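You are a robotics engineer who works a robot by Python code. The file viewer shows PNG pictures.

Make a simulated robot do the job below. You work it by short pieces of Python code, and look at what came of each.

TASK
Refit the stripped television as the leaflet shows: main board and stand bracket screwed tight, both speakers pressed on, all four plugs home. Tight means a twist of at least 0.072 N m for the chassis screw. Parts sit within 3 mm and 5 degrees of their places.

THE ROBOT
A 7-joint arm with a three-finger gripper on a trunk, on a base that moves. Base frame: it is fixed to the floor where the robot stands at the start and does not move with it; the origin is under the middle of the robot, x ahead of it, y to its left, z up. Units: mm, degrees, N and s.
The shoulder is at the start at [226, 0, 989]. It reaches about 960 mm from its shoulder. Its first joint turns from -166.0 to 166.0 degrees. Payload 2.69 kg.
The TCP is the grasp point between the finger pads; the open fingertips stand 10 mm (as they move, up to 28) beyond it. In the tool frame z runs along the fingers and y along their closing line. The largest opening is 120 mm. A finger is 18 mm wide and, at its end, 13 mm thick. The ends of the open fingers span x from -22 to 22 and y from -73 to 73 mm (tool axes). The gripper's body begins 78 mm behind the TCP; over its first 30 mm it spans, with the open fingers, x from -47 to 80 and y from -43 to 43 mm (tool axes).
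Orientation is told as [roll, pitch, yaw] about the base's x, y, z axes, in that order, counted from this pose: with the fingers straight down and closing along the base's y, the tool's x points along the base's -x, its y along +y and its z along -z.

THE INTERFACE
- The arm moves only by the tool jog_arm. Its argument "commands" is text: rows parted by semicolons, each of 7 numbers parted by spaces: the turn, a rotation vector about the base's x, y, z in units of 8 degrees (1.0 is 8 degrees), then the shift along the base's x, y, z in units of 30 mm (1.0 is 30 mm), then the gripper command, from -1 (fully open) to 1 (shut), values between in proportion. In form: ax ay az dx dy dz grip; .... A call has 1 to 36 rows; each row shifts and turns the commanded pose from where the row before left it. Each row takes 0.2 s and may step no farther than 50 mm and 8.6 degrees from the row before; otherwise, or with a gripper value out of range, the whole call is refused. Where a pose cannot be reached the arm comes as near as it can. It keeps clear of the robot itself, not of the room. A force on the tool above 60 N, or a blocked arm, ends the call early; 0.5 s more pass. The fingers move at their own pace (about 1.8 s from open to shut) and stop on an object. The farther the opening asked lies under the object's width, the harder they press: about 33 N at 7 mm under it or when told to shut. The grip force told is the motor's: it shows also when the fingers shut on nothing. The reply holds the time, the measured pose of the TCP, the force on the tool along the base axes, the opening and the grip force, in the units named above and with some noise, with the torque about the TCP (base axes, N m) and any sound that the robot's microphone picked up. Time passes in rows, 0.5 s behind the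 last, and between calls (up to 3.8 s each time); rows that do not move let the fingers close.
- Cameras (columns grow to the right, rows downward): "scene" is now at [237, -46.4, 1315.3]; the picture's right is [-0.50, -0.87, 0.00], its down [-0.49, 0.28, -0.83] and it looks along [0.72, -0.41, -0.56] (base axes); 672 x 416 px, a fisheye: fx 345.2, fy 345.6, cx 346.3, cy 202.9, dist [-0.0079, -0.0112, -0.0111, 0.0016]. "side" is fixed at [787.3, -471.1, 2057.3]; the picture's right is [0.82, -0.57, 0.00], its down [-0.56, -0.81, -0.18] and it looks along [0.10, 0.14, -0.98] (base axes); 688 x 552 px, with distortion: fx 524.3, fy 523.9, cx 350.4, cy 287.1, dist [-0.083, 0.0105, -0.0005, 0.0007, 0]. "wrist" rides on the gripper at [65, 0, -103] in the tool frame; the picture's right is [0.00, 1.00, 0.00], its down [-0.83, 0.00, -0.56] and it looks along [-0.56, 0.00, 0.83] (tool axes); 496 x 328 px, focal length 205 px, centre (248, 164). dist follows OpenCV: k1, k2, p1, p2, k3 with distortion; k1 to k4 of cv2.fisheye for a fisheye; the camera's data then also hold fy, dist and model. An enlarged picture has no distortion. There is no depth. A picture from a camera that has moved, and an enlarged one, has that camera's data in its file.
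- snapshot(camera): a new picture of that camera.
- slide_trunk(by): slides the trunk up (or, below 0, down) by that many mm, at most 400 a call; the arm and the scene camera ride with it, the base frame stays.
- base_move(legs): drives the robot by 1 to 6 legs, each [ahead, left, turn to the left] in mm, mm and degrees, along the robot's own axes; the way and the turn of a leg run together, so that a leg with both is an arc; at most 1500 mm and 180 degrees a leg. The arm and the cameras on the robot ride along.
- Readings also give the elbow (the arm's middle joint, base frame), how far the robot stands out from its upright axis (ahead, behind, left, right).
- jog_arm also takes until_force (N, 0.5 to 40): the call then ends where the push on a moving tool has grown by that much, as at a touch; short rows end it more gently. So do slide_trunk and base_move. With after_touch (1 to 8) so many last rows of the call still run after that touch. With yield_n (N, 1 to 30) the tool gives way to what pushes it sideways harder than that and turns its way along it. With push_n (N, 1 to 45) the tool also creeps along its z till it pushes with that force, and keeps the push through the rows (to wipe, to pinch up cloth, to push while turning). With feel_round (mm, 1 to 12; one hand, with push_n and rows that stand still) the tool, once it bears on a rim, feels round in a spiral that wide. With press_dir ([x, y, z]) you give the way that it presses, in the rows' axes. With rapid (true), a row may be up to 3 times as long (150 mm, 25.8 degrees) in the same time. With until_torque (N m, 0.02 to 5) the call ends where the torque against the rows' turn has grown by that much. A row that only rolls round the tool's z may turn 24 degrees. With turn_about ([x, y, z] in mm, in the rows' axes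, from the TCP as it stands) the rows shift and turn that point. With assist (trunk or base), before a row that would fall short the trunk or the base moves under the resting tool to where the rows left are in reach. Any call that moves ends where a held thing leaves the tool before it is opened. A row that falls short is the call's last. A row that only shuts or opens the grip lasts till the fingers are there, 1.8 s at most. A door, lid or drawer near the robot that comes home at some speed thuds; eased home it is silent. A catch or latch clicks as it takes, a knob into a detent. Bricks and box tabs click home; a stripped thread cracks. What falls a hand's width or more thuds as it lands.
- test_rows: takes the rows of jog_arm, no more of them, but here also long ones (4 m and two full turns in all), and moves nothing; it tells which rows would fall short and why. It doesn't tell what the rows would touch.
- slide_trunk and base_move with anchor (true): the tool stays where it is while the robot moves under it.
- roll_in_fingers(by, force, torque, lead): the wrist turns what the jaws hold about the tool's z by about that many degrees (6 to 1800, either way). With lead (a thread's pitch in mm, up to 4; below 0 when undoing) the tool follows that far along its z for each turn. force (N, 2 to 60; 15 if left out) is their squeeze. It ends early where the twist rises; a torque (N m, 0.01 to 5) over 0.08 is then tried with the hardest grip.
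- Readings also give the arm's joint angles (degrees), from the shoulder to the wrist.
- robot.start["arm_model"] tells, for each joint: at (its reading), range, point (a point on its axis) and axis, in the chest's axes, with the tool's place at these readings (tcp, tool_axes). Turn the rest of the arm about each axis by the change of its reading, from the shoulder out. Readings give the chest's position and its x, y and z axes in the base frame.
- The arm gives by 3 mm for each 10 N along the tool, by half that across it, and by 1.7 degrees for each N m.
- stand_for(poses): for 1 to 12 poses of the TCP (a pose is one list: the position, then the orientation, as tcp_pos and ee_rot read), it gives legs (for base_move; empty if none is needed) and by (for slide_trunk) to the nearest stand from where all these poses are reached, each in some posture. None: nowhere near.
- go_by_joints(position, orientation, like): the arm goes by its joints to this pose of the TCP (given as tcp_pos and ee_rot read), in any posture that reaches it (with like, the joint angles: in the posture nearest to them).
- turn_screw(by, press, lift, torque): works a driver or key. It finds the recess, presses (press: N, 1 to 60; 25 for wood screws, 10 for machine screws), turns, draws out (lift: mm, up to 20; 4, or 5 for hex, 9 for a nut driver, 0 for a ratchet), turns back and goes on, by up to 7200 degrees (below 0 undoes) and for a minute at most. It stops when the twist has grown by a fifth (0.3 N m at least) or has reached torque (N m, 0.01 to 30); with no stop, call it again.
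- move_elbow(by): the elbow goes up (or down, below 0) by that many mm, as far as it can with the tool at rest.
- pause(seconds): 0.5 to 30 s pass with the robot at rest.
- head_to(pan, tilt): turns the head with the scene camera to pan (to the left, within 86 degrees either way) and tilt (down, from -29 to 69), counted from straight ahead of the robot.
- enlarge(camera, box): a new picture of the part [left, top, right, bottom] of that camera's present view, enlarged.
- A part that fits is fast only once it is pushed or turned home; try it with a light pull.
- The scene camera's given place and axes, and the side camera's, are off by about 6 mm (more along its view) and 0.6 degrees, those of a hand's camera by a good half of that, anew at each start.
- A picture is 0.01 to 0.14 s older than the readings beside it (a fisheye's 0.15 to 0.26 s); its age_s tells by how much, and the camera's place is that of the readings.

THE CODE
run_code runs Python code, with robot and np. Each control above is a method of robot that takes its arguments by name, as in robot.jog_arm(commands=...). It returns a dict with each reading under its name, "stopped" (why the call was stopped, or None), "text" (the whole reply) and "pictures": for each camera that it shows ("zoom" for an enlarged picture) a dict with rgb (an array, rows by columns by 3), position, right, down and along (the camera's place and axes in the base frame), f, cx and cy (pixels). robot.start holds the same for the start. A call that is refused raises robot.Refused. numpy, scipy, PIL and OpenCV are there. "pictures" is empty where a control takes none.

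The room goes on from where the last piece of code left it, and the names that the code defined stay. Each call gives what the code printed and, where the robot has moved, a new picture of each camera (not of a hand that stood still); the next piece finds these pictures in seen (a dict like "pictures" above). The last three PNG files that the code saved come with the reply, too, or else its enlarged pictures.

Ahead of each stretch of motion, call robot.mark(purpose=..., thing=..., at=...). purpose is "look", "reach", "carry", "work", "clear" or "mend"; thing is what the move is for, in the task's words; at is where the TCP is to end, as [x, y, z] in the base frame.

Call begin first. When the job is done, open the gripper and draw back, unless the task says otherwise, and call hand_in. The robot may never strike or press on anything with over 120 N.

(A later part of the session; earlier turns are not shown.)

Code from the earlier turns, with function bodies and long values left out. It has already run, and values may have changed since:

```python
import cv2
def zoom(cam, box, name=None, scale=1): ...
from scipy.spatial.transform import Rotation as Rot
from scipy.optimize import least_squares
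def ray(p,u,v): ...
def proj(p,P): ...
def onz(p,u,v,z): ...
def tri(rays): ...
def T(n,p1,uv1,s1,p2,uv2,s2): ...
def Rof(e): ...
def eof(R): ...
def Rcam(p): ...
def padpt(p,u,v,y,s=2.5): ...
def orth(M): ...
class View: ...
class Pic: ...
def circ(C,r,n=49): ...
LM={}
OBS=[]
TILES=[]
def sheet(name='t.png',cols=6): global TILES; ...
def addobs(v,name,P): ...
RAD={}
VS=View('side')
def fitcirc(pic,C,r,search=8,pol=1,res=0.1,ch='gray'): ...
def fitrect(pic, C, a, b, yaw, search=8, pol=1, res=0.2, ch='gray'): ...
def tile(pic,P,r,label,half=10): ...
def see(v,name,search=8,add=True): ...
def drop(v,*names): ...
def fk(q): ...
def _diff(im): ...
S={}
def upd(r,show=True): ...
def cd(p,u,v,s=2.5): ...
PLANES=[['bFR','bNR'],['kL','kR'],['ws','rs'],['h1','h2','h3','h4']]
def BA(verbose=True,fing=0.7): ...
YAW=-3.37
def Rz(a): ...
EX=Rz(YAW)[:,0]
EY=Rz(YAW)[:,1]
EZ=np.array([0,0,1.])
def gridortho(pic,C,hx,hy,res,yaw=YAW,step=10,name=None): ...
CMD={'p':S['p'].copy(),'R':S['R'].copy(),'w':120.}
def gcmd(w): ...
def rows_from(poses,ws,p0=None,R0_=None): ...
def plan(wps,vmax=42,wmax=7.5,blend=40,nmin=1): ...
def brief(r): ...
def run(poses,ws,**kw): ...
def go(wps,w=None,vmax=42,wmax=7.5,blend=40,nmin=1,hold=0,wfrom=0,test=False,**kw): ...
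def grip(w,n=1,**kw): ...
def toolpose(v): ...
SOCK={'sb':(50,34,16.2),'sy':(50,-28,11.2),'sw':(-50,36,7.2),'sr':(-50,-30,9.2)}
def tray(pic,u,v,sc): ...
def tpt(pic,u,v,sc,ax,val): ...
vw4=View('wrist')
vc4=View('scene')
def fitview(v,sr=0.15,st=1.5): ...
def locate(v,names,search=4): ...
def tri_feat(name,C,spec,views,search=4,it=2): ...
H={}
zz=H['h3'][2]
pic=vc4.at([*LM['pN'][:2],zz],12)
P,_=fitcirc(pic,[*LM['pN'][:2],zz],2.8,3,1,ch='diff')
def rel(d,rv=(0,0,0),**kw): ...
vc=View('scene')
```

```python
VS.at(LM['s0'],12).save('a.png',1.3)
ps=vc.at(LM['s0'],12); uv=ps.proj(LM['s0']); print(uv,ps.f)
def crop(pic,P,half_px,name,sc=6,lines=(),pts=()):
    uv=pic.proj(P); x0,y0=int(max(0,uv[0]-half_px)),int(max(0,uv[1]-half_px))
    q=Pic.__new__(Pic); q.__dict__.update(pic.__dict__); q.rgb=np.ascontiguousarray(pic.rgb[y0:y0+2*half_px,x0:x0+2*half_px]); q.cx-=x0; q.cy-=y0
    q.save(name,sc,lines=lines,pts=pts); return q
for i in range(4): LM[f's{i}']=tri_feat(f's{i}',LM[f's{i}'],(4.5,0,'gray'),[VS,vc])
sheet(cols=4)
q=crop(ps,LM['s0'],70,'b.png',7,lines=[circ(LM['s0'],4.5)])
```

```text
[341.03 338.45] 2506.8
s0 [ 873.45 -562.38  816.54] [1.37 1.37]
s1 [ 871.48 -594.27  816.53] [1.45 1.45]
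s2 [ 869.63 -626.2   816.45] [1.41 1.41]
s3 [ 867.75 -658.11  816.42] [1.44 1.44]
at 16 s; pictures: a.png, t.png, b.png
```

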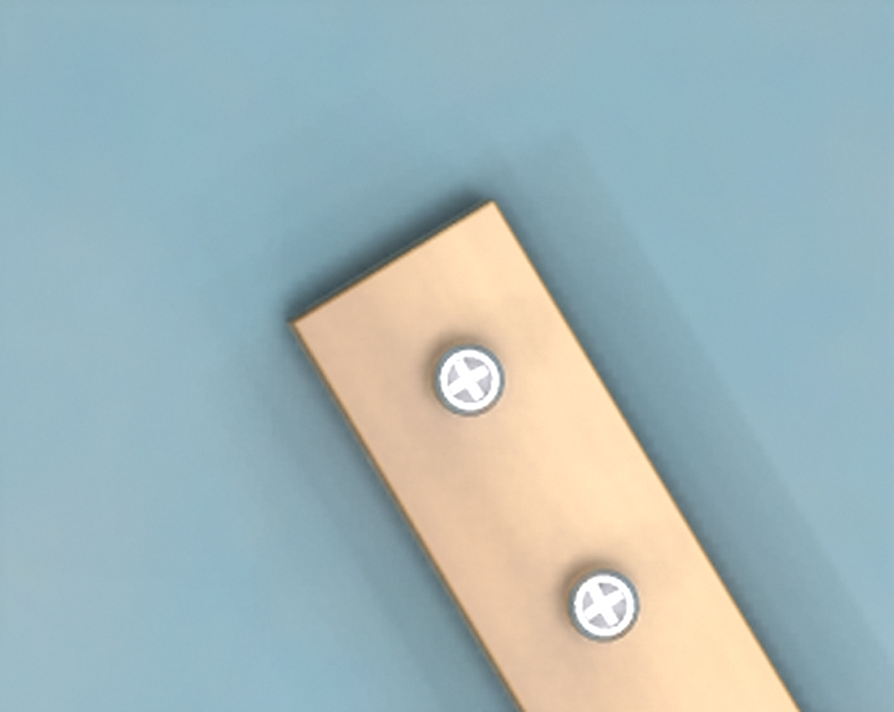

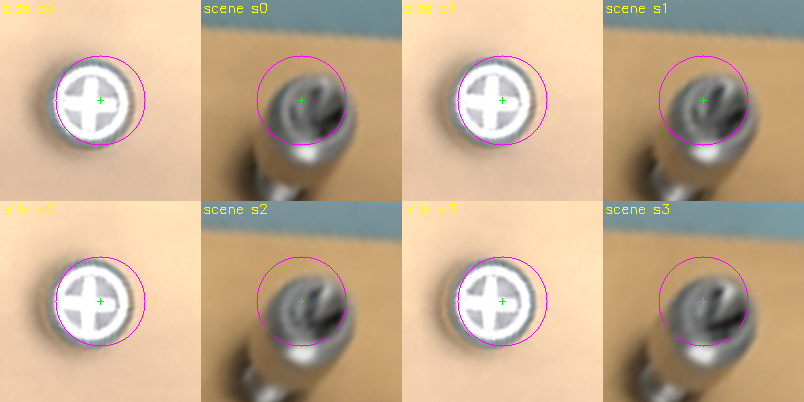

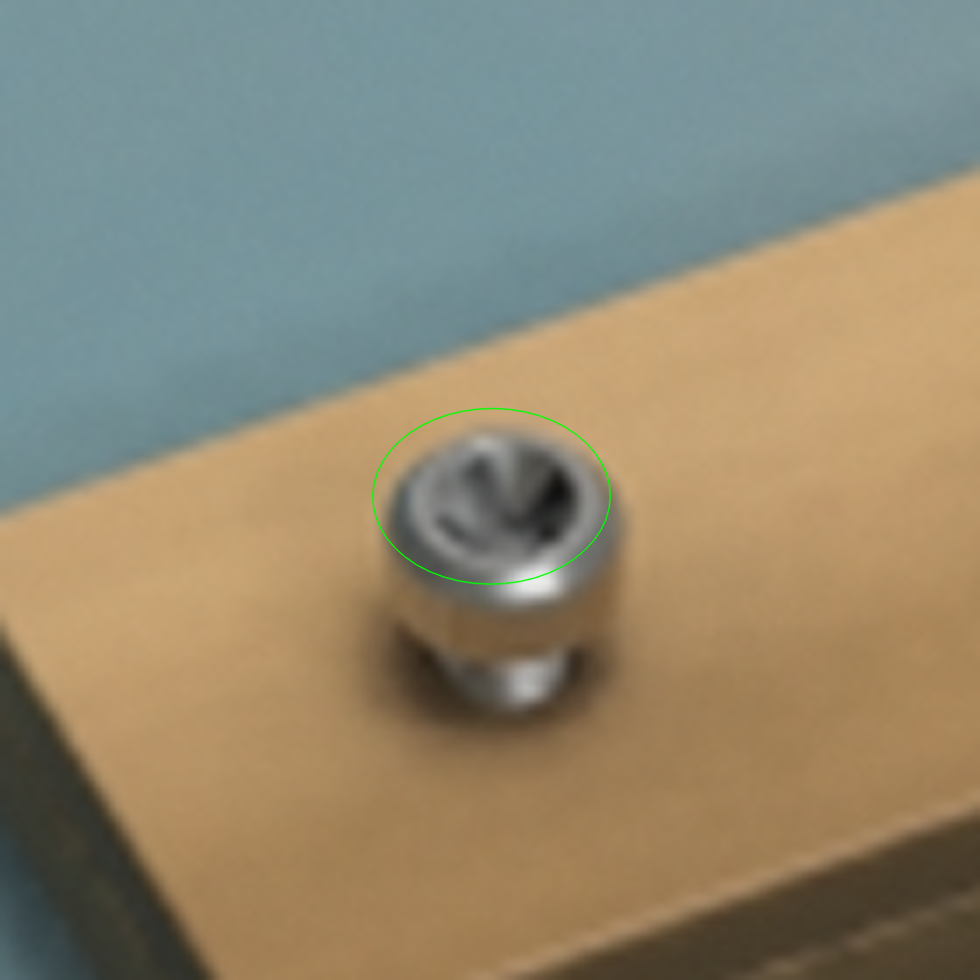

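```python
for i in range(4):
    C=LM[f's{i}'].copy(); C[2]=816.5; pic=VS.at(C,12); LM[f's{i}'],_=fitcirc(pic,C,3.7,3,-1); print(LM[f's{i}'])
CMD['p']=np.array([909.5,-133.7,859.8]); CMD['R']=Rof([0,0,YAW])
def release_go(wopen,wps,wend=None,wfrom=3,**kw):
    pk={k:kw.pop(k) for k in list(kw) if k in('vmax','wmax','blend','nmin')}
    poses=[(CMD['p'],CMD['R'])]+plan(wps,**pk); ws=[wopen if (i<=wfrom or wend is None) else wend for i in range(len(poses))]
    return run(poses,ws,**kw)
robot.mark(purpose='reach',thing='chassis screw',at=[873,-561,839])
s0=LM['s0']
r=release_go(42,[(CMD['p']+[0,0,45],None),([s0[0],s0[1],895],None),([s0[0],s0[1]-1,853],None)],wend=20,blend=30)
vw=View('wrist'); vc=View('scene')
print(toolpose(vw)[0])
pic=vw.at(s0,28); pic.save('a.png',2.5,lines=[circ(s0,3.6)])
locate(vc,['rs']);
vc.at(s0+[0,0,10],20).save('b.png',1.5)
```

```text
[ 872.56 -562.66  816.5 ]
[ 870.64 -594.55  816.5 ]
[ 868.73 -626.43  816.5 ]
[ 866.82 -658.32  816.5 ]
t=19.9 p=[ 872.1 -562.1  851.3] e=[-0.1  0.1 -3.5] F=[-0.2 -0.1  0.5] M=[-0.03  0.02  0.02] w=20.3 g=0.1 q=[ -20.  104.   87.  102. -105.  -90.  -79.] chest=[ 353.4 -295.4  989. ]
    joints allow a turn about the tool's z of: [250.0, -100.0]
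    aim [ 872.56 -563.66  853.  ] err [-0.46  1.56 -1.7 ] [-0.09  0.11 -0.13]
[ 873.53 -561.16  850.46]
view scene 16 d [ 0.04  0.02  0.03 -0.15  0.46 -0.05] {'rs': 0.0}
at 20 s; pictures: scene, wrist, side, a.png, b.png
```

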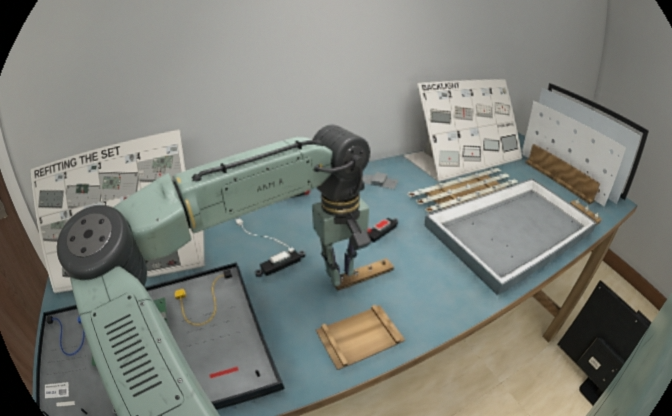

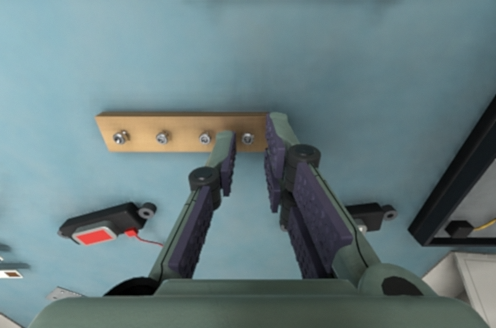

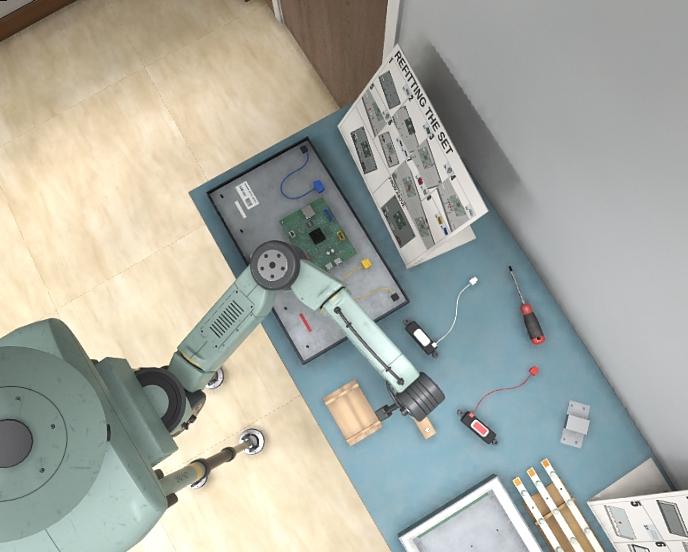

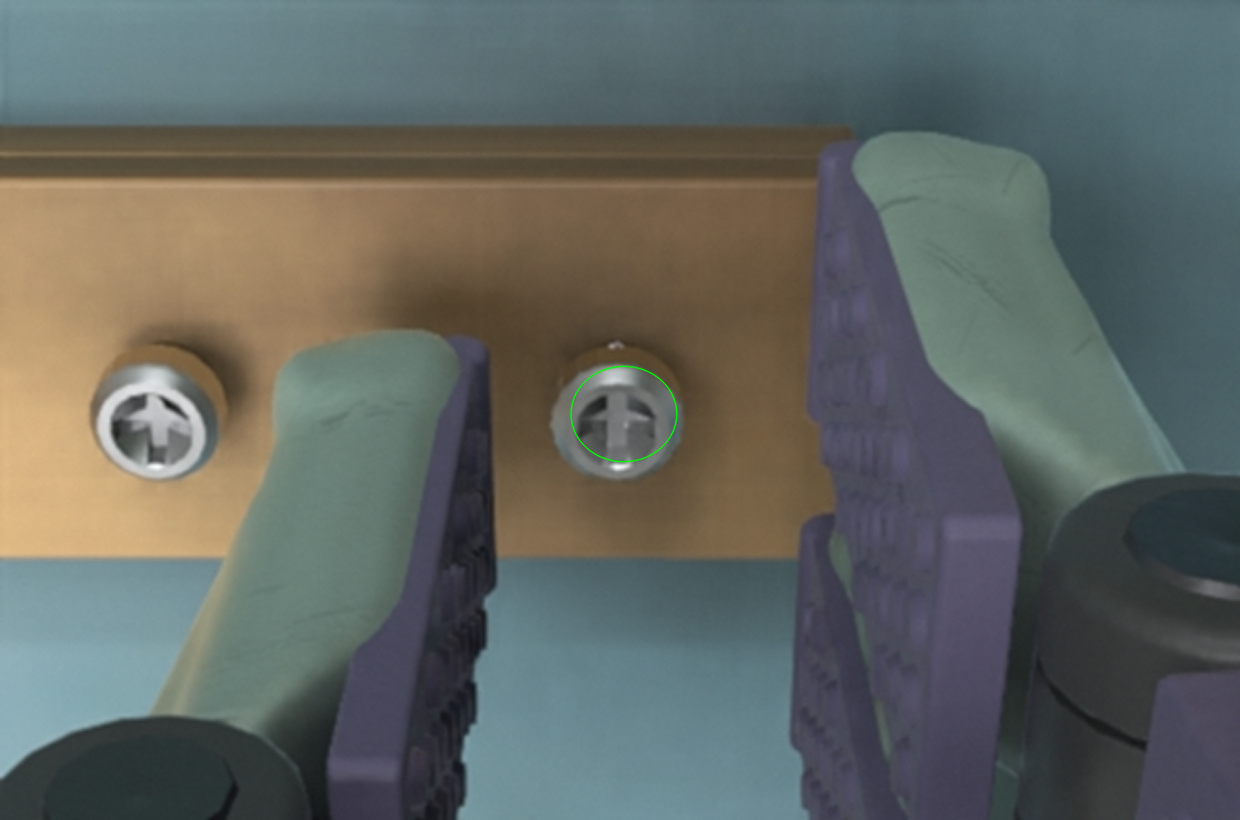

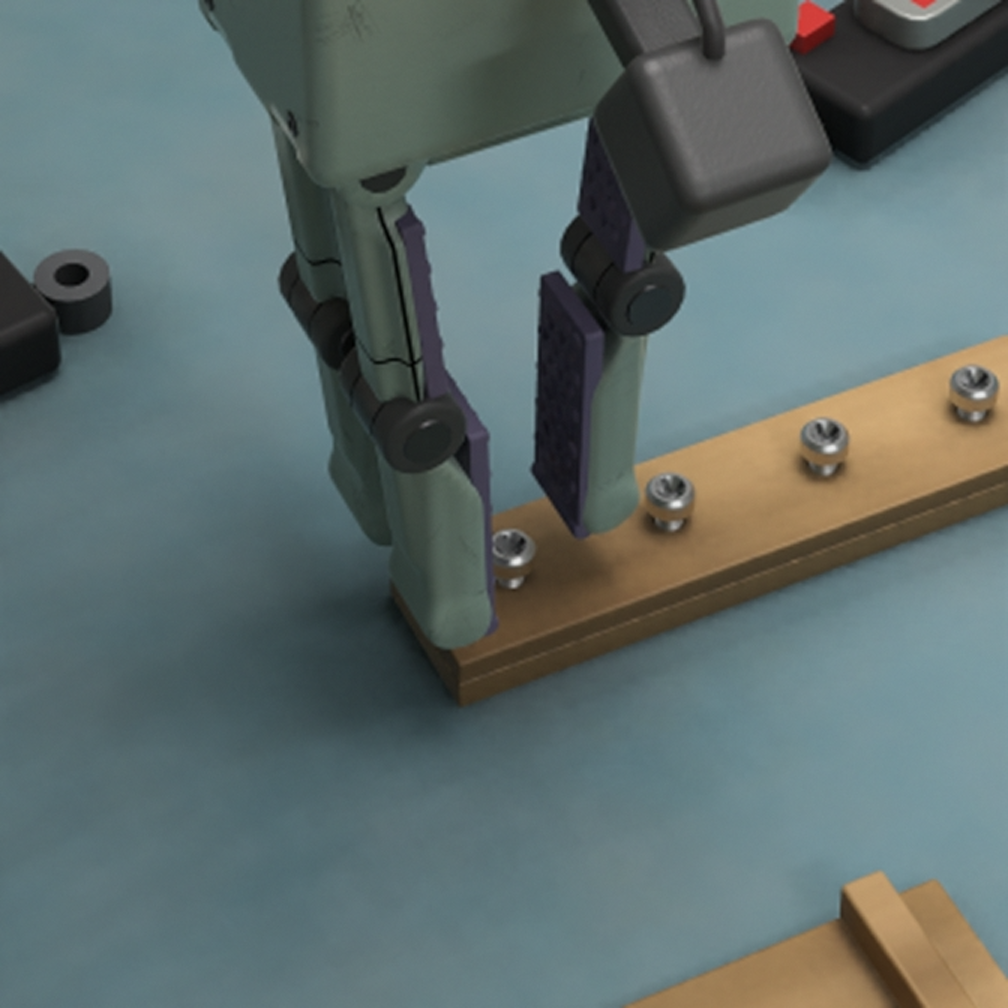

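```python
TILES.clear()
for uv,x in [((820,143),22),((806,421),4),((803,517),-4),((789,748),-22),((490,338),9),((497,590),-9)]: print(tpt(pic,*uv,2.5,0,x))
for i in range(4):
    k=f's{i}'; RAD[k]=(2.9,1,'gray'); addobs(VS,k,LM[k]); print(see(vw,k,2)-LM[k])
PLANES.append(['s0','s1','s2','s3'])
sheet(cols=4)
BA()
tp,tR=toolpose(vw); print(tp,eof(tR),tR.T@(LM['s0']-tp))
p2=vw.at(LM['s3']-[0,0,4],12); s3=LM['s3']; p2.save('a.png',2.5,lines=[circ(s3,3.6),circ(s3-[0,0,1.2],4.5),circ(s3-[0,0,5],4.5),circ(s3-[0,0,9],2.5)])
```

```text
[22.   10.37 28.08]
[ 4.   10.22 26.71]
[-4.   10.48 28.37]
[-22.    10.17  26.99]
[  9.   -10.08  28.62]
[ -9.   -10.18  27.28]
[ 0.85 -0.55  0.  ]
[ 1.17 -0.38  0.  ]
[ 1.14 -0.24  0.  ]
[ 1.08 -0.09  0.  ]
cost 16.5 rms 0.041 [(4, 'h2', np.float64(0.1)), (5, 'bNR', np.float64(0.09)), (7, 'h4', np.float64(0.07)), (4, 'h4', np.float64(0.07))]
{'side': array([ 0.19, -0.35, -0.63, -2.71, -1.92, -5.85]), 'scene': array([ 0.2 , -0.19, -0.51, -3.42,  8.59,  0.04]), 'wrist': array([ 0.05, -0.07,  0.14, -1.66, -3.85, -0.63])}
wrist 5 [ 0.02  0.07 -0.06  0.09 -0.77  0.42]
wrist 6 [ 0.05 -0.01  0.01  0.25  0.62 -0.98]
scene 7 [-0.02  0.01  0.01 -0.17  0.4   0.27]
scene 10 [ 0.01  0.    0.01 -0.06  0.1  -0.01]
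scene 11 [ 0.01  0.    0.02 -0.05  0.17 -0.03]
scene 14 [ 0.01  0.    0.01 -0.02  0.25 -0.1 ]
wrist 15 [ 0.02  0.03 -0.04 -0.65  0.12 -0.02]
scene 16 [ 0.02  0.01  0.01 -0.03  0.11 -0.01]
bFR [ 957.2  -211.75  825.97]
bNR [ 851.54 -205.41  825.97]
h1 [ 802.52 -455.75  811.59]
h2 [ 793.47 -607.32  811.59]
h3 [ 687.73 -600.95  811.59]
h4 [ 696.79 -449.36  811.58]
kL [751.79 -82.43 824.1 ]
kR [ 746.9  -164.19  824.09]
rs [ 770.43 -289.64  814.44]
s0 [ 873.22 -563.11  815.52]
s1 [ 871.43 -595.04  815.53]
s2 [ 869.49 -626.97  815.53]
s3 [ 867.54 -658.93  815.53]
ws [790.07  39.5  814.43]
[ 872.82 -561.05  850.4 ] [-0.03  0.07 -3.28] [-0.56 -2.02 34.88]
at 20 s; pictures: t.png, a.png
```

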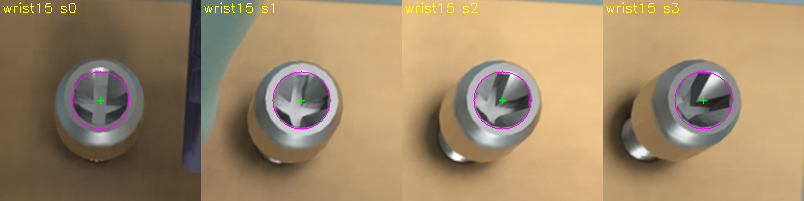

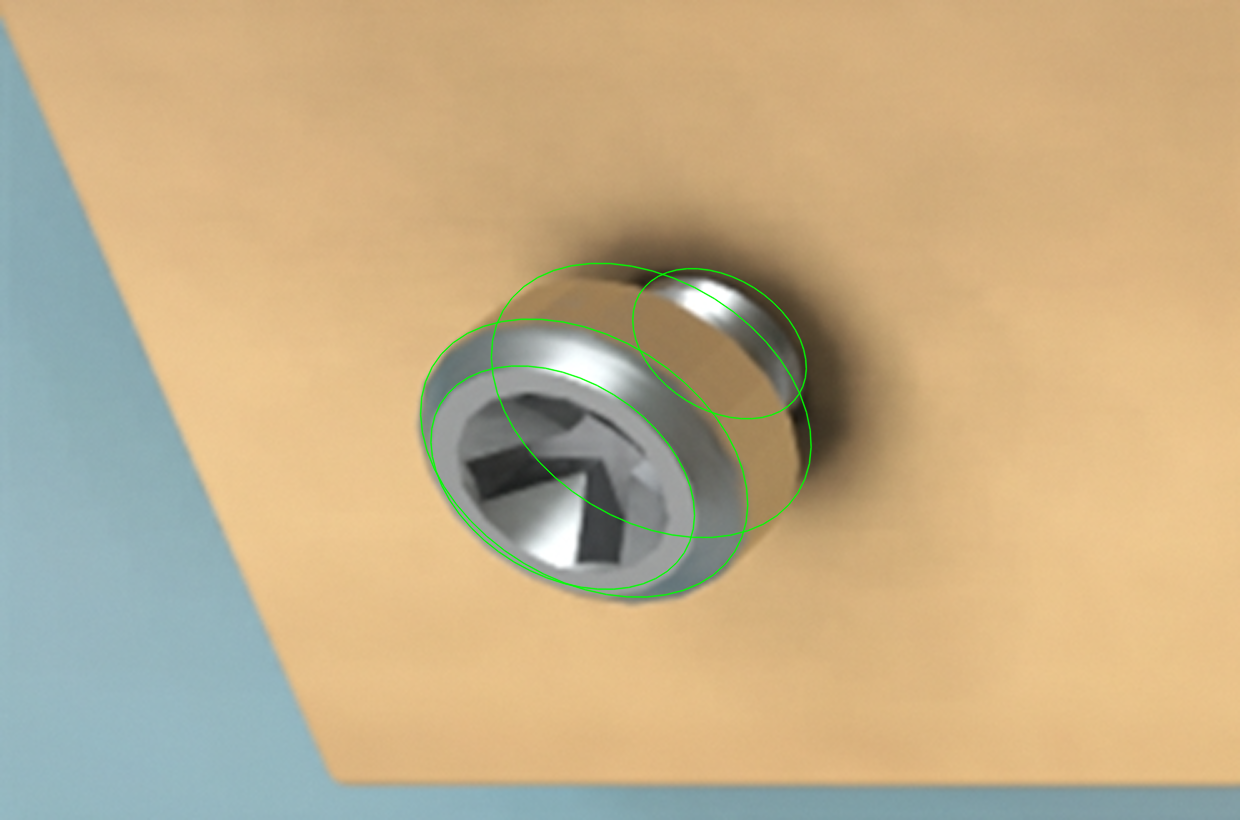

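```python
def trel(d,**kw): return rel(CMD['R']@np.array(d,float),**kw)
def wloc(names,search=3,show=None):
    global vw,tp,tR
    vw=View('wrist'); locate(vw,names,search); tp,tR=toolpose(vw); print('tool',tp,eof(tR),'cmd-tool',CMD['p']-tp)
    if show: print(show,tR.T@(LM[show]-tp))
r=trel([-0.56,-2.9,12.4],vmax=8)
wloc(['s0','s2','s3'],show='s0'); sheet(cols=3)
vw.at(LM['s0'],20).save('a.png',2.5)
```

```text
t=21.0 p=[ 871.  -566.3  840.7] e=[-0.1  0.1 -3.5] F=[ 0.   0.8 -0.7] M=[0.01 0.   0.  ] w=20.3 g=0.1 q=[ -20.  103.   88.  102. -104.  -89.  -80.] chest=[ 353.4 -295.4  989. ]
    joints allow a turn about the tool's z of: [250.0, -100.0]
    aim [ 872.95 -566.59  840.6 ] err [-1.95  0.29  0.1 ] [-0.09  0.11 -0.13]
view wrist 17 d [ 0.05 -0.02 -0.    1.12  1.22 -0.69] {'s0': 0.02, 's2': 0.02, 's3': 0.01}
tool [ 872.55 -564.59  838.7 ] [ 0.    0.09 -3.2 ] cmd-tool [ 0.4 -2.   1.9]
s0 [-0.62  1.51 23.18]
at 21 s; pictures: scene, wrist, side, t.png, a.png
```

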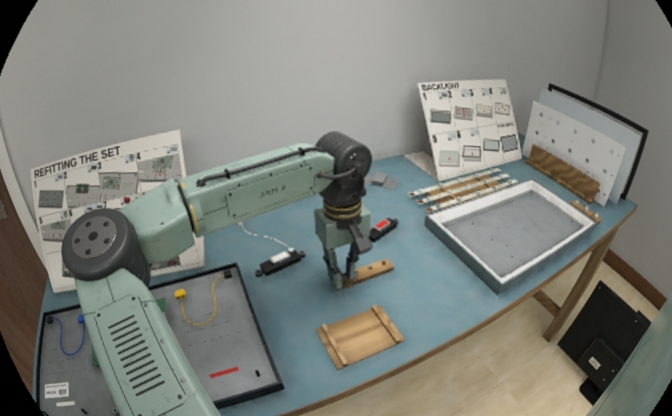

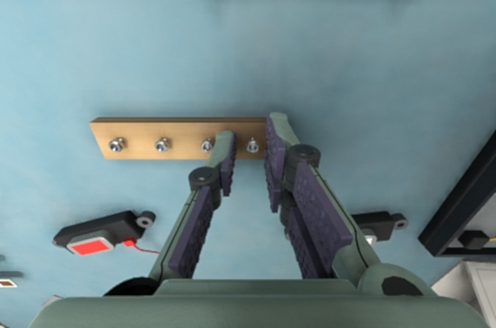

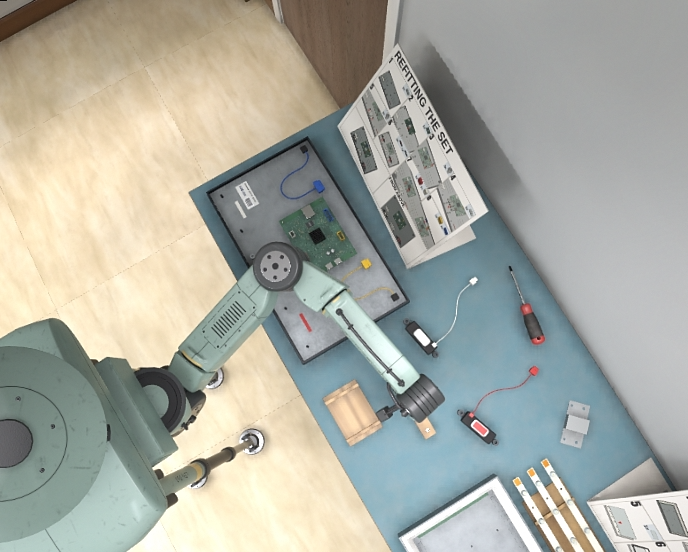

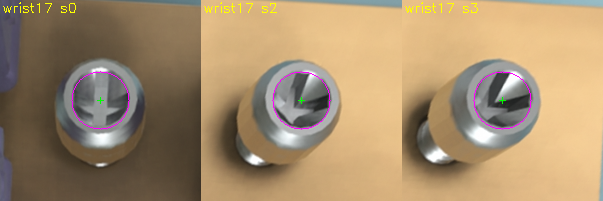

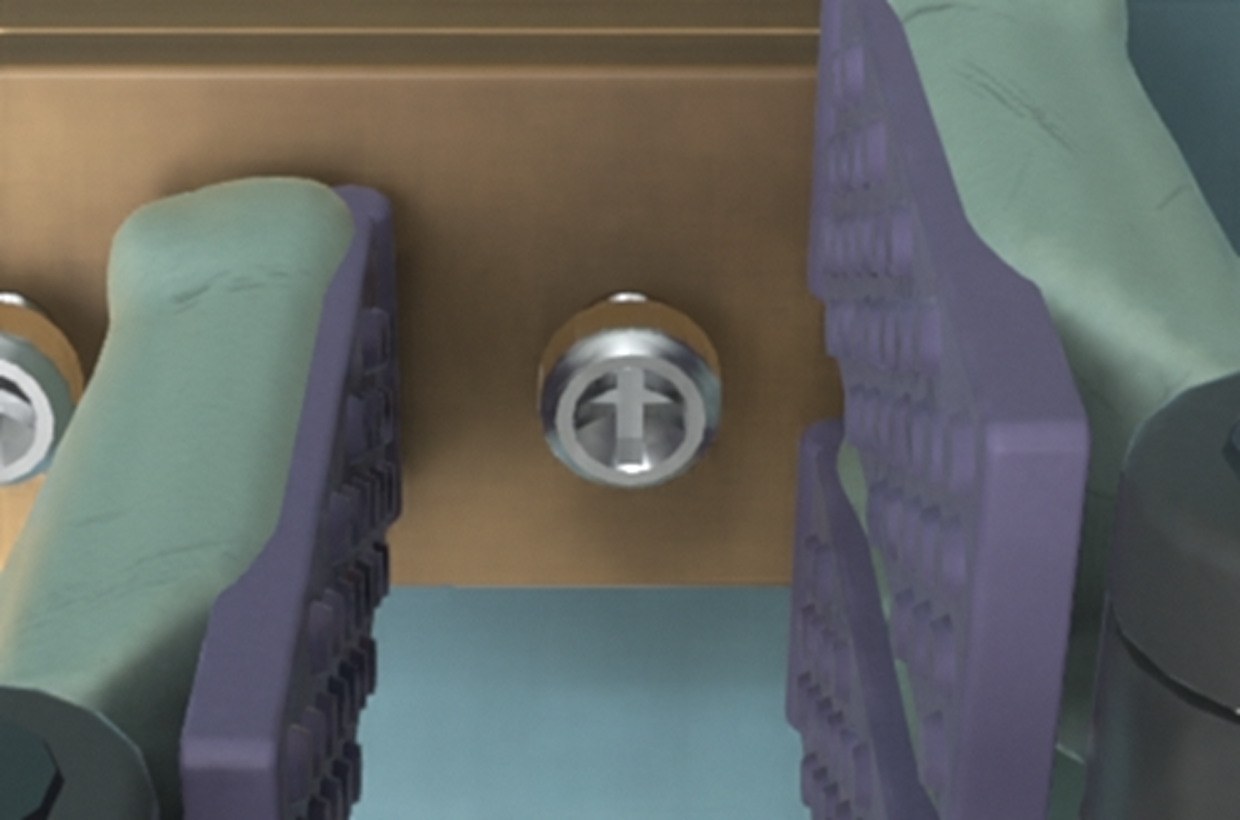

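```python
pp=CMD['p']+CMD['R']@np.array([-0.5,0.3,0.8])
r=run([(pp,CMD['R'])]*3,[4.8]*3)
wloc(['s1','s2','s3'],show='s0'); TILES.clear()
pic=vw.at(LM['s0'],14); pic.save('a.png',2.5,lines=[circ(LM['s0'],2.9)])
vc=View('scene'); crop(vc.at(LM['s0'],12),LM['s0'],90,'b.png',5);
```

```text
t=22.2 p=[ 871.1 -566.2  840.6] e=[-0.1  0.1 -3.5] F=[ 0.2  0.2 -0.4] M=[0.04 0.01 0.03] w=5.3 g=30.8 q=[ -20.  103.   88.  102. -104.  -89.  -80.] chest=[ 353.4 -295.4  989. ]
    mean force: [-0.02, -0.33, 0.2] | joints allow a turn about the tool's z of: [250.0, -100.0]
    aim [ 873.47 -566.32  839.8 ] err [-2.37  0.12  0.8 ] [-0.09  0.11 -0.13]
view wrist 18 d [ 0.05 -0.01  0.03  1.09  1.54 -0.8 ] {'s1': 0.01, 's2': 0.01, 's3': 0.01}
tool [ 872.62 -564.17  838.49] [-0.01  0.09 -3.17] cmd-tool [ 0.84 -2.15  1.31]
s0 [-0.58  1.1  22.97]
at 22 s; pictures: scene, wrist, side, a.png, b.png
```

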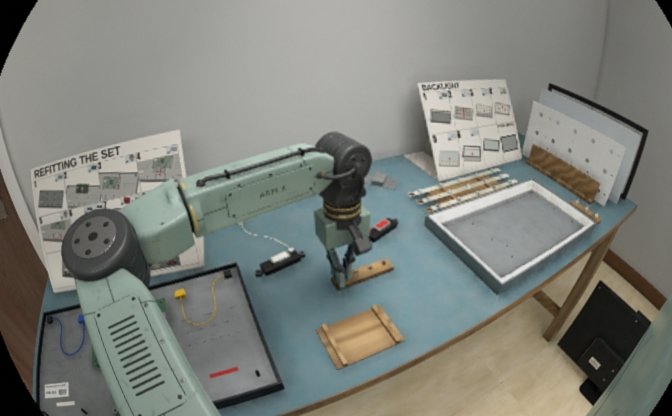

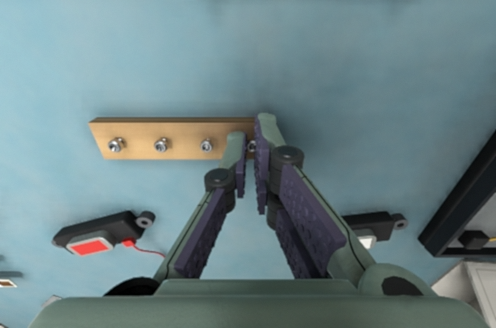

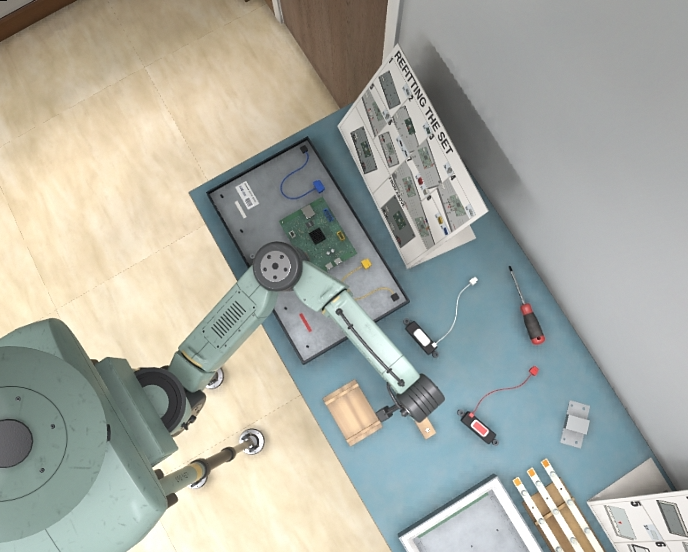

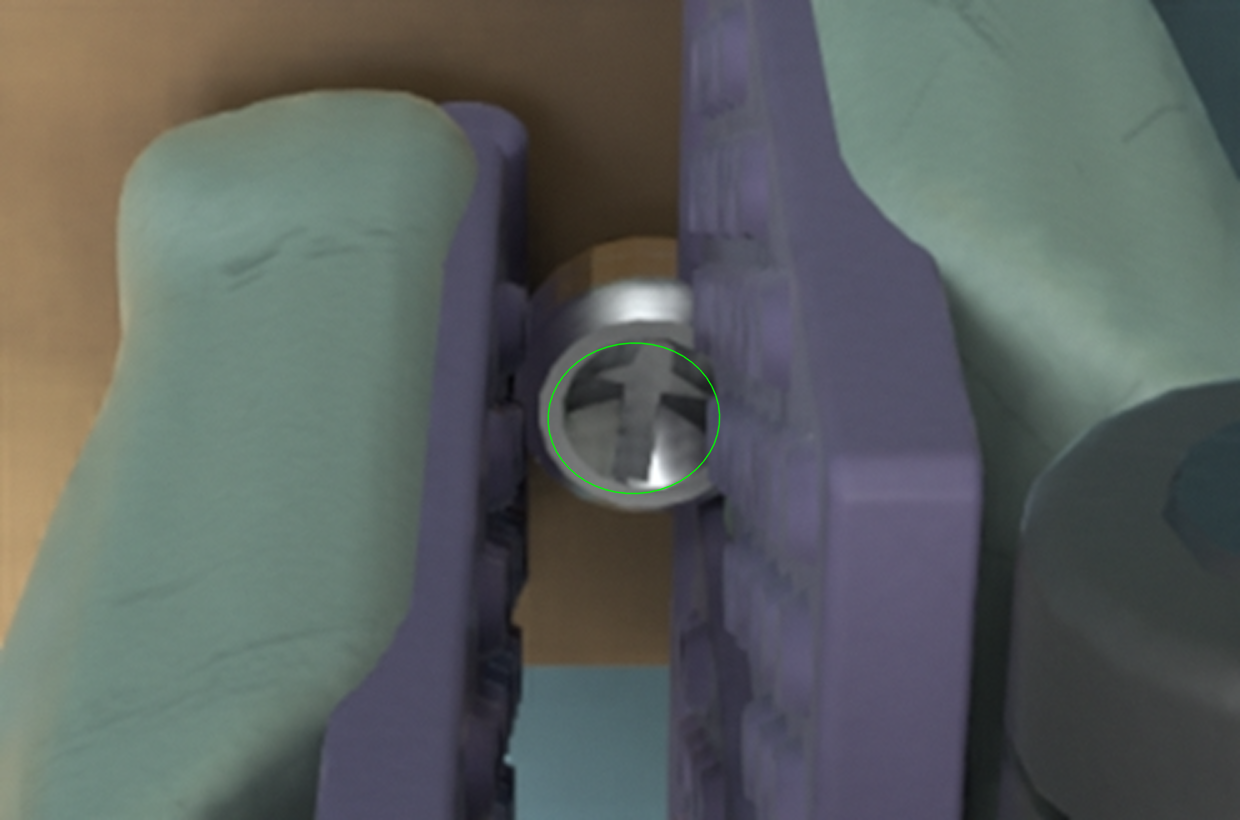

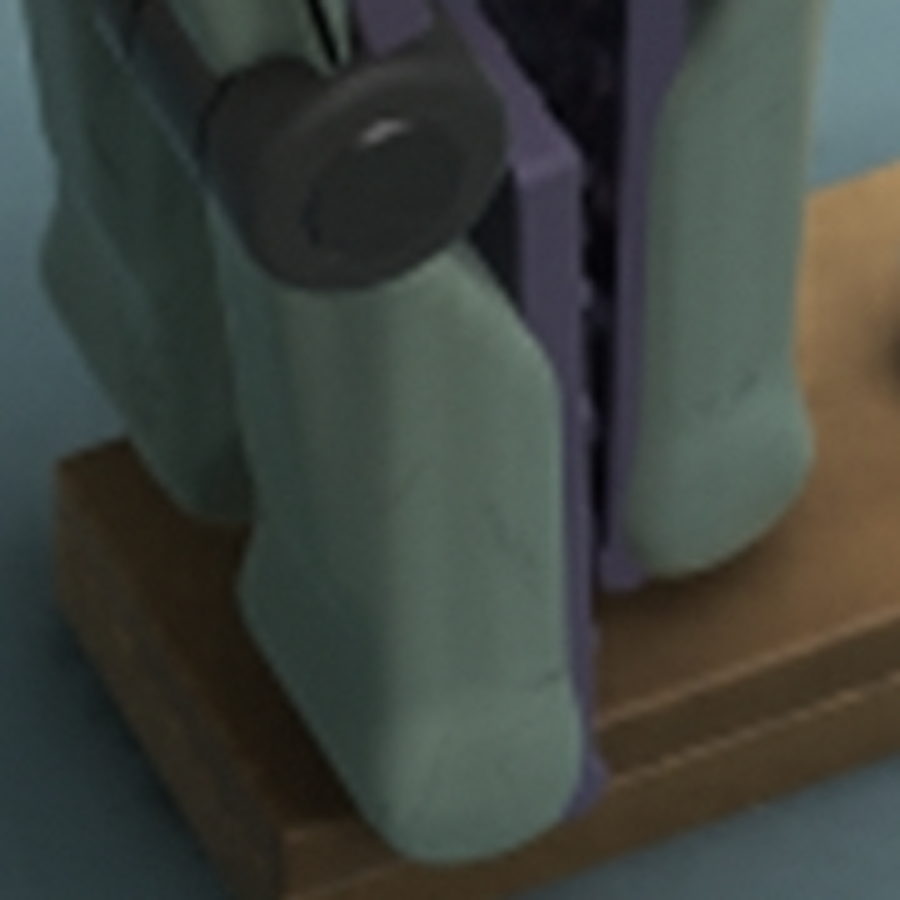

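```python
def rectl(a,b,yaw=YAW,C=(0,0,0)):
    R=Rz(yaw); return np.array(C,float)+np.array([R@[a*i,b*j,0] for i,j in[(1,1),(1,-1),(-1,-1),(-1,1),(1,1)]])
def fitedges(pic,C,lines,search=3,res=0.08):
    # lines: horizontal polylines relative to C
    ext=max(np.abs(l[:,:2]).max() for l in lines); half=ext+search+1.5
    im=cv2.GaussianBlur(np.sqrt(pic.ortho(C,half,res).astype(np.float32)),(0,0),1.2)
    gx,gy=np.gradient(im,axis=(0,1)); P=[];N=[]
    for l in lines:
        for a,b in zip(l,l[1:]):
            n=max(1,int(np.linalg.norm(b-a)/0.5)); t=(b-a)[:2]/np.linalg.norm((b-a)[:2])
            for u in (np.arange(n)+.5)/n: P.append((a+(b-a)*u)[:2]); N.append([-t[1],t[0]])
    m=int(search/res); Sx=np.zeros((2*m+1,2*m+1),np.float32)
    for p,n in zip(P,N):
        c=(float((half-p[1])/res),float((half-p[0])/res))
        g=cv2.getRectSubPix(gx,(2*m+1,2*m+1),c)*n[0]+cv2.getRectSubPix(gy,(2*m+1,2*m+1),c)*n[1]
        Sx+=np.sqrt(np.linalg.norm(g,axis=-1))
    i,j=np.unravel_index(Sx[1:-1,1:-1].argmax(),(2*m-1,2*m-1)); i+=1;j+=1; S_=Sx
    di=0.5*(S_[i-1,j]-S_[i+1,j])/(S_[i-1,j]-2*S_[i,j]+S_[i+1,j]); dj=0.5*(S_[i,j-1]-S_[i,j+1])/(S_[i,j-1]-2*S_[i,j]+S_[i,j+1])
    return np.array([C[0]-(i+di-m)*res,C[1]-(j+dj-m)*res,C[2]])
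EDG={}
_see=see
def see(v,name,search=8,add=True):
    if name not in EDG: return _see(v,name,search,add)
    L=EDG[name]; ext=max(np.abs(l[:,:2]).max() for l in L); pic=v.at(LM[name],ext+search+4); P=fitedges(pic,LM[name],L,search)
    h=max(10,ext+3); tile(pic,P,0,f'{v.cam}{v.id} {name}',h)
    for l in L: cv2.polylines(TILES[-1],[((100-l[:,[1,0]]*100/h)*16).round().astype(np.int32)],False,(255,0,255),1,cv2.LINE_AA,4)
    if add: addobs(v,name,P)
    return P
CC=(LM['bFR']+LM['bNR'])/2+EY*75.9+np.array([0.5,0.3,1.6])
for k,(x,y,b) in SOCK.items():
    LM[k]=CC+EX*x+EY*y+EZ*9; EDG[k]=[rectl(5.15,b-.05),rectl(4.2,b-1)]; print(k,see(VS,k,2)-LM[k])
PLANES.append(list(SOCK))
robot.mark(purpose='carry',thing='chassis screw',at=[957,-213,862])
b=LM['bFR']; p=CMD['p']
r=go([(p+[0,0,50],None),([b[0],b[1]-2.5,895],None),([b[0],b[1]-2.5,872],None)],blend=25)
vw=View('wrist'); vc=View('scene')
for k in ['sy','sr','sw','sb']: print(k,see(vw,k,4)-LM[k], see(vc,k,3)-LM[k])
for k in ['kL','kR','rs','ws']: see(vc,k,3)
sheet()
vw.at(S['p']-[0,0,30],20).save('a.png',2)
crop(vc.at(S['p']-[0,0,30],12),S['p']-[0,0,30],100,'b.png',5);
```

```text
sb [0.08 0.01 0.  ]
sy [0.04 0.07 0.  ]
sw [0.14 0.11 0.  ]
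sr [0.2  0.25 0.  ]
t=25.2 p=[ 957.1 -213.9  872. ] e=[-0.1  0.1 -3.5] F=[-0.3 -0.6 -0.2] M=[-0.01 -0.03  0.01] w=4.5 g=30.3 q=[ -59.  100.   81.   98. -101.  -97.  -37.] chest=[ 353.5 -295.4  988.6]
    joints allow a turn about the tool's z of: [210.0, -140.0]
    aim [ 957.2  -214.25  872.  ] err [-0.1   0.35  0.  ] [-0.09  0.11 -0.13]
sy [ 0.71 -0.91  0.  ] [ 0.18 -0.29  0.  ]
Traceback (most recent call last):
  File "code27", line 38, in <module>
    for k in ['sy','sr','sw','sb']: print(k,see(vw,k,4)-LM[k], see(vc,k,3)-LM[k])
                                            ~~~^^^^^^^^
  File "code27", line 25, in see
    L=EDG[name]; ext=max(np.abs(l[:,:2]).max() for l in L); pic=v.at(LM[name],ext+search+4); P=fitedges(pic,LM[name],L,search)
                                                                ~~~~^^^^^^^^^^^^^^^^^^^^^^^
  File "code8", line 30, in at
    return s.box([uv[0]-h,uv[1]-h,uv[0]+h,uv[1]+h])
           ~~~~~^^^^^^^^^^^^^^^^^^^^^^^^^^^^^^^^^^^
  File "code8", line 27, in box
    return Pic(s,robot.enlarge(camera=s.cam,box=b)['pictures']['zoom'])
                 ~~~~~~~~~~~~~^^^^^^^^^^^^^^^^^^^^
Refused: -24 is not a number from 0 to 328
at 25 s; pictures: scene, wrist, side, 228_zoom.png, 232_zoom.png, 233_zoom.png
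```

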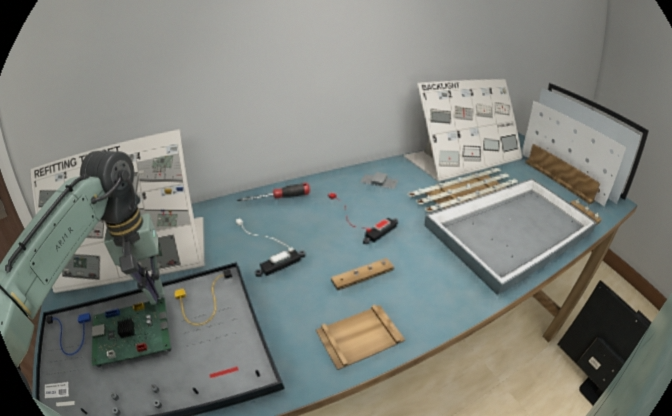

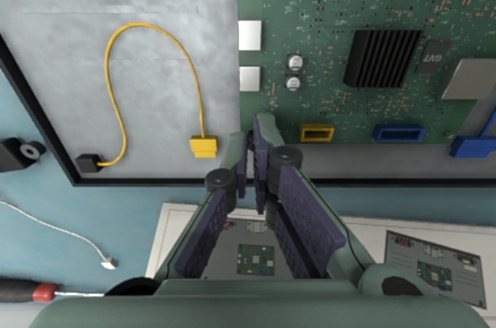

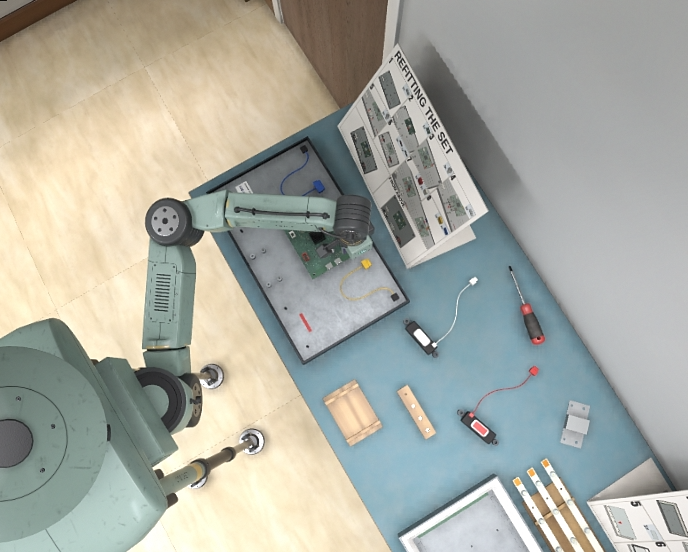

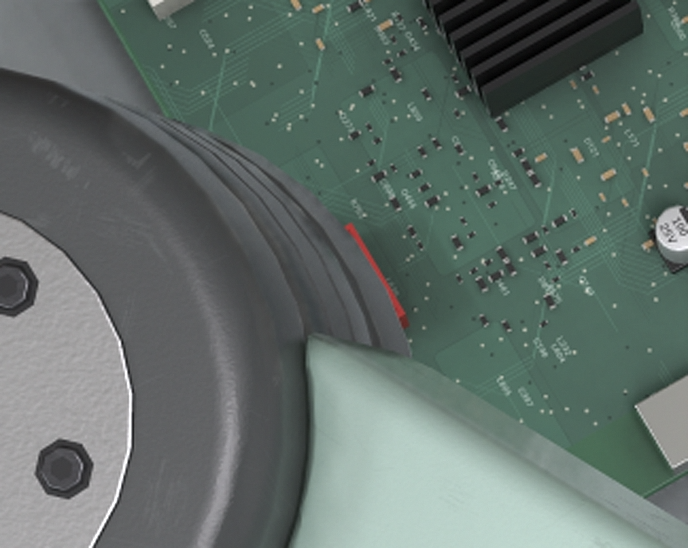

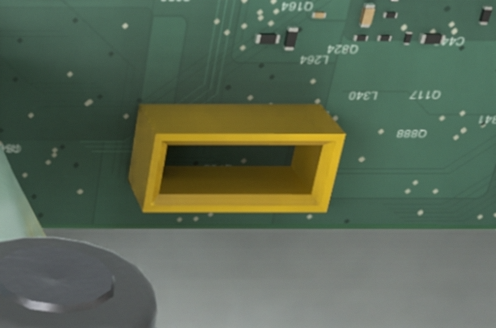

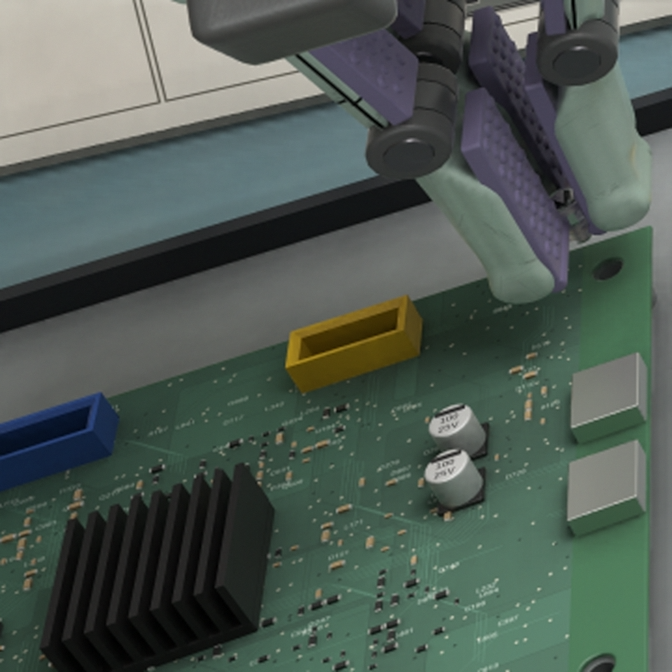

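```python
drop(VS,'sr'); see(VS,'sr',2)
print(see(vw,'sb',3)-LM['sb'])
for k in ['sr','sw','sb','kL','kR','rs','ws']: print(k,see(vc,k,3)-LM[k])
LM['c1']=CC+EX*14-EY*50+EZ*9; LM['c2']=CC+EX*2-EY*50+EZ*9; LM['u1']=CC+EX*12-EY*78+EZ*6; LM['u2']=CC-EX*12-EY*78+EZ*6
for k in['u1','u2']: EDG[k]=[rectl(7.5,6.3)]
for k in['c1','c2']: EDG[k]=[circ([0,0,0],4)]
for k in ['u1','u2']: print(k,see(VS,k,2)-LM[k],see(vw,k,2.5)-LM[k],see(vc,k,2)-LM[k])
PLANES.append(['u1','u2'])
sheet()
pic=vw.at(S['p']-[0,0,25],14); pic.save('a.png',2)
ps=vc.at(S['p']-[0,0,30],12); q=crop(ps,S['p']-[0,0,33],80,'b.png',6);
```

```text
[ 0.72 -0.82  0.  ]
sr [ 0.42 -0.25  0.  ]
sw [ 0.54 -0.25  0.  ]
sb [ 0.22 -0.37  0.  ]
kL [ 0.25 -0.33  0.  ]
kR [ 0.21 -0.35  0.  ]
rs [ 0.15 -0.35  0.  ]
ws [ 0.25 -0.39  0.  ]
u1 [-0.06  0.03  0.  ] [ 0.64 -0.94  0.  ] [-0.33 -0.2   0.  ]
u2 [-0.05  0.06  0.  ] [ 0.33 -0.95  0.  ] [-0.26 -0.17  0.  ]
at 25 s; pictures: t.png, a.png, b.png
```

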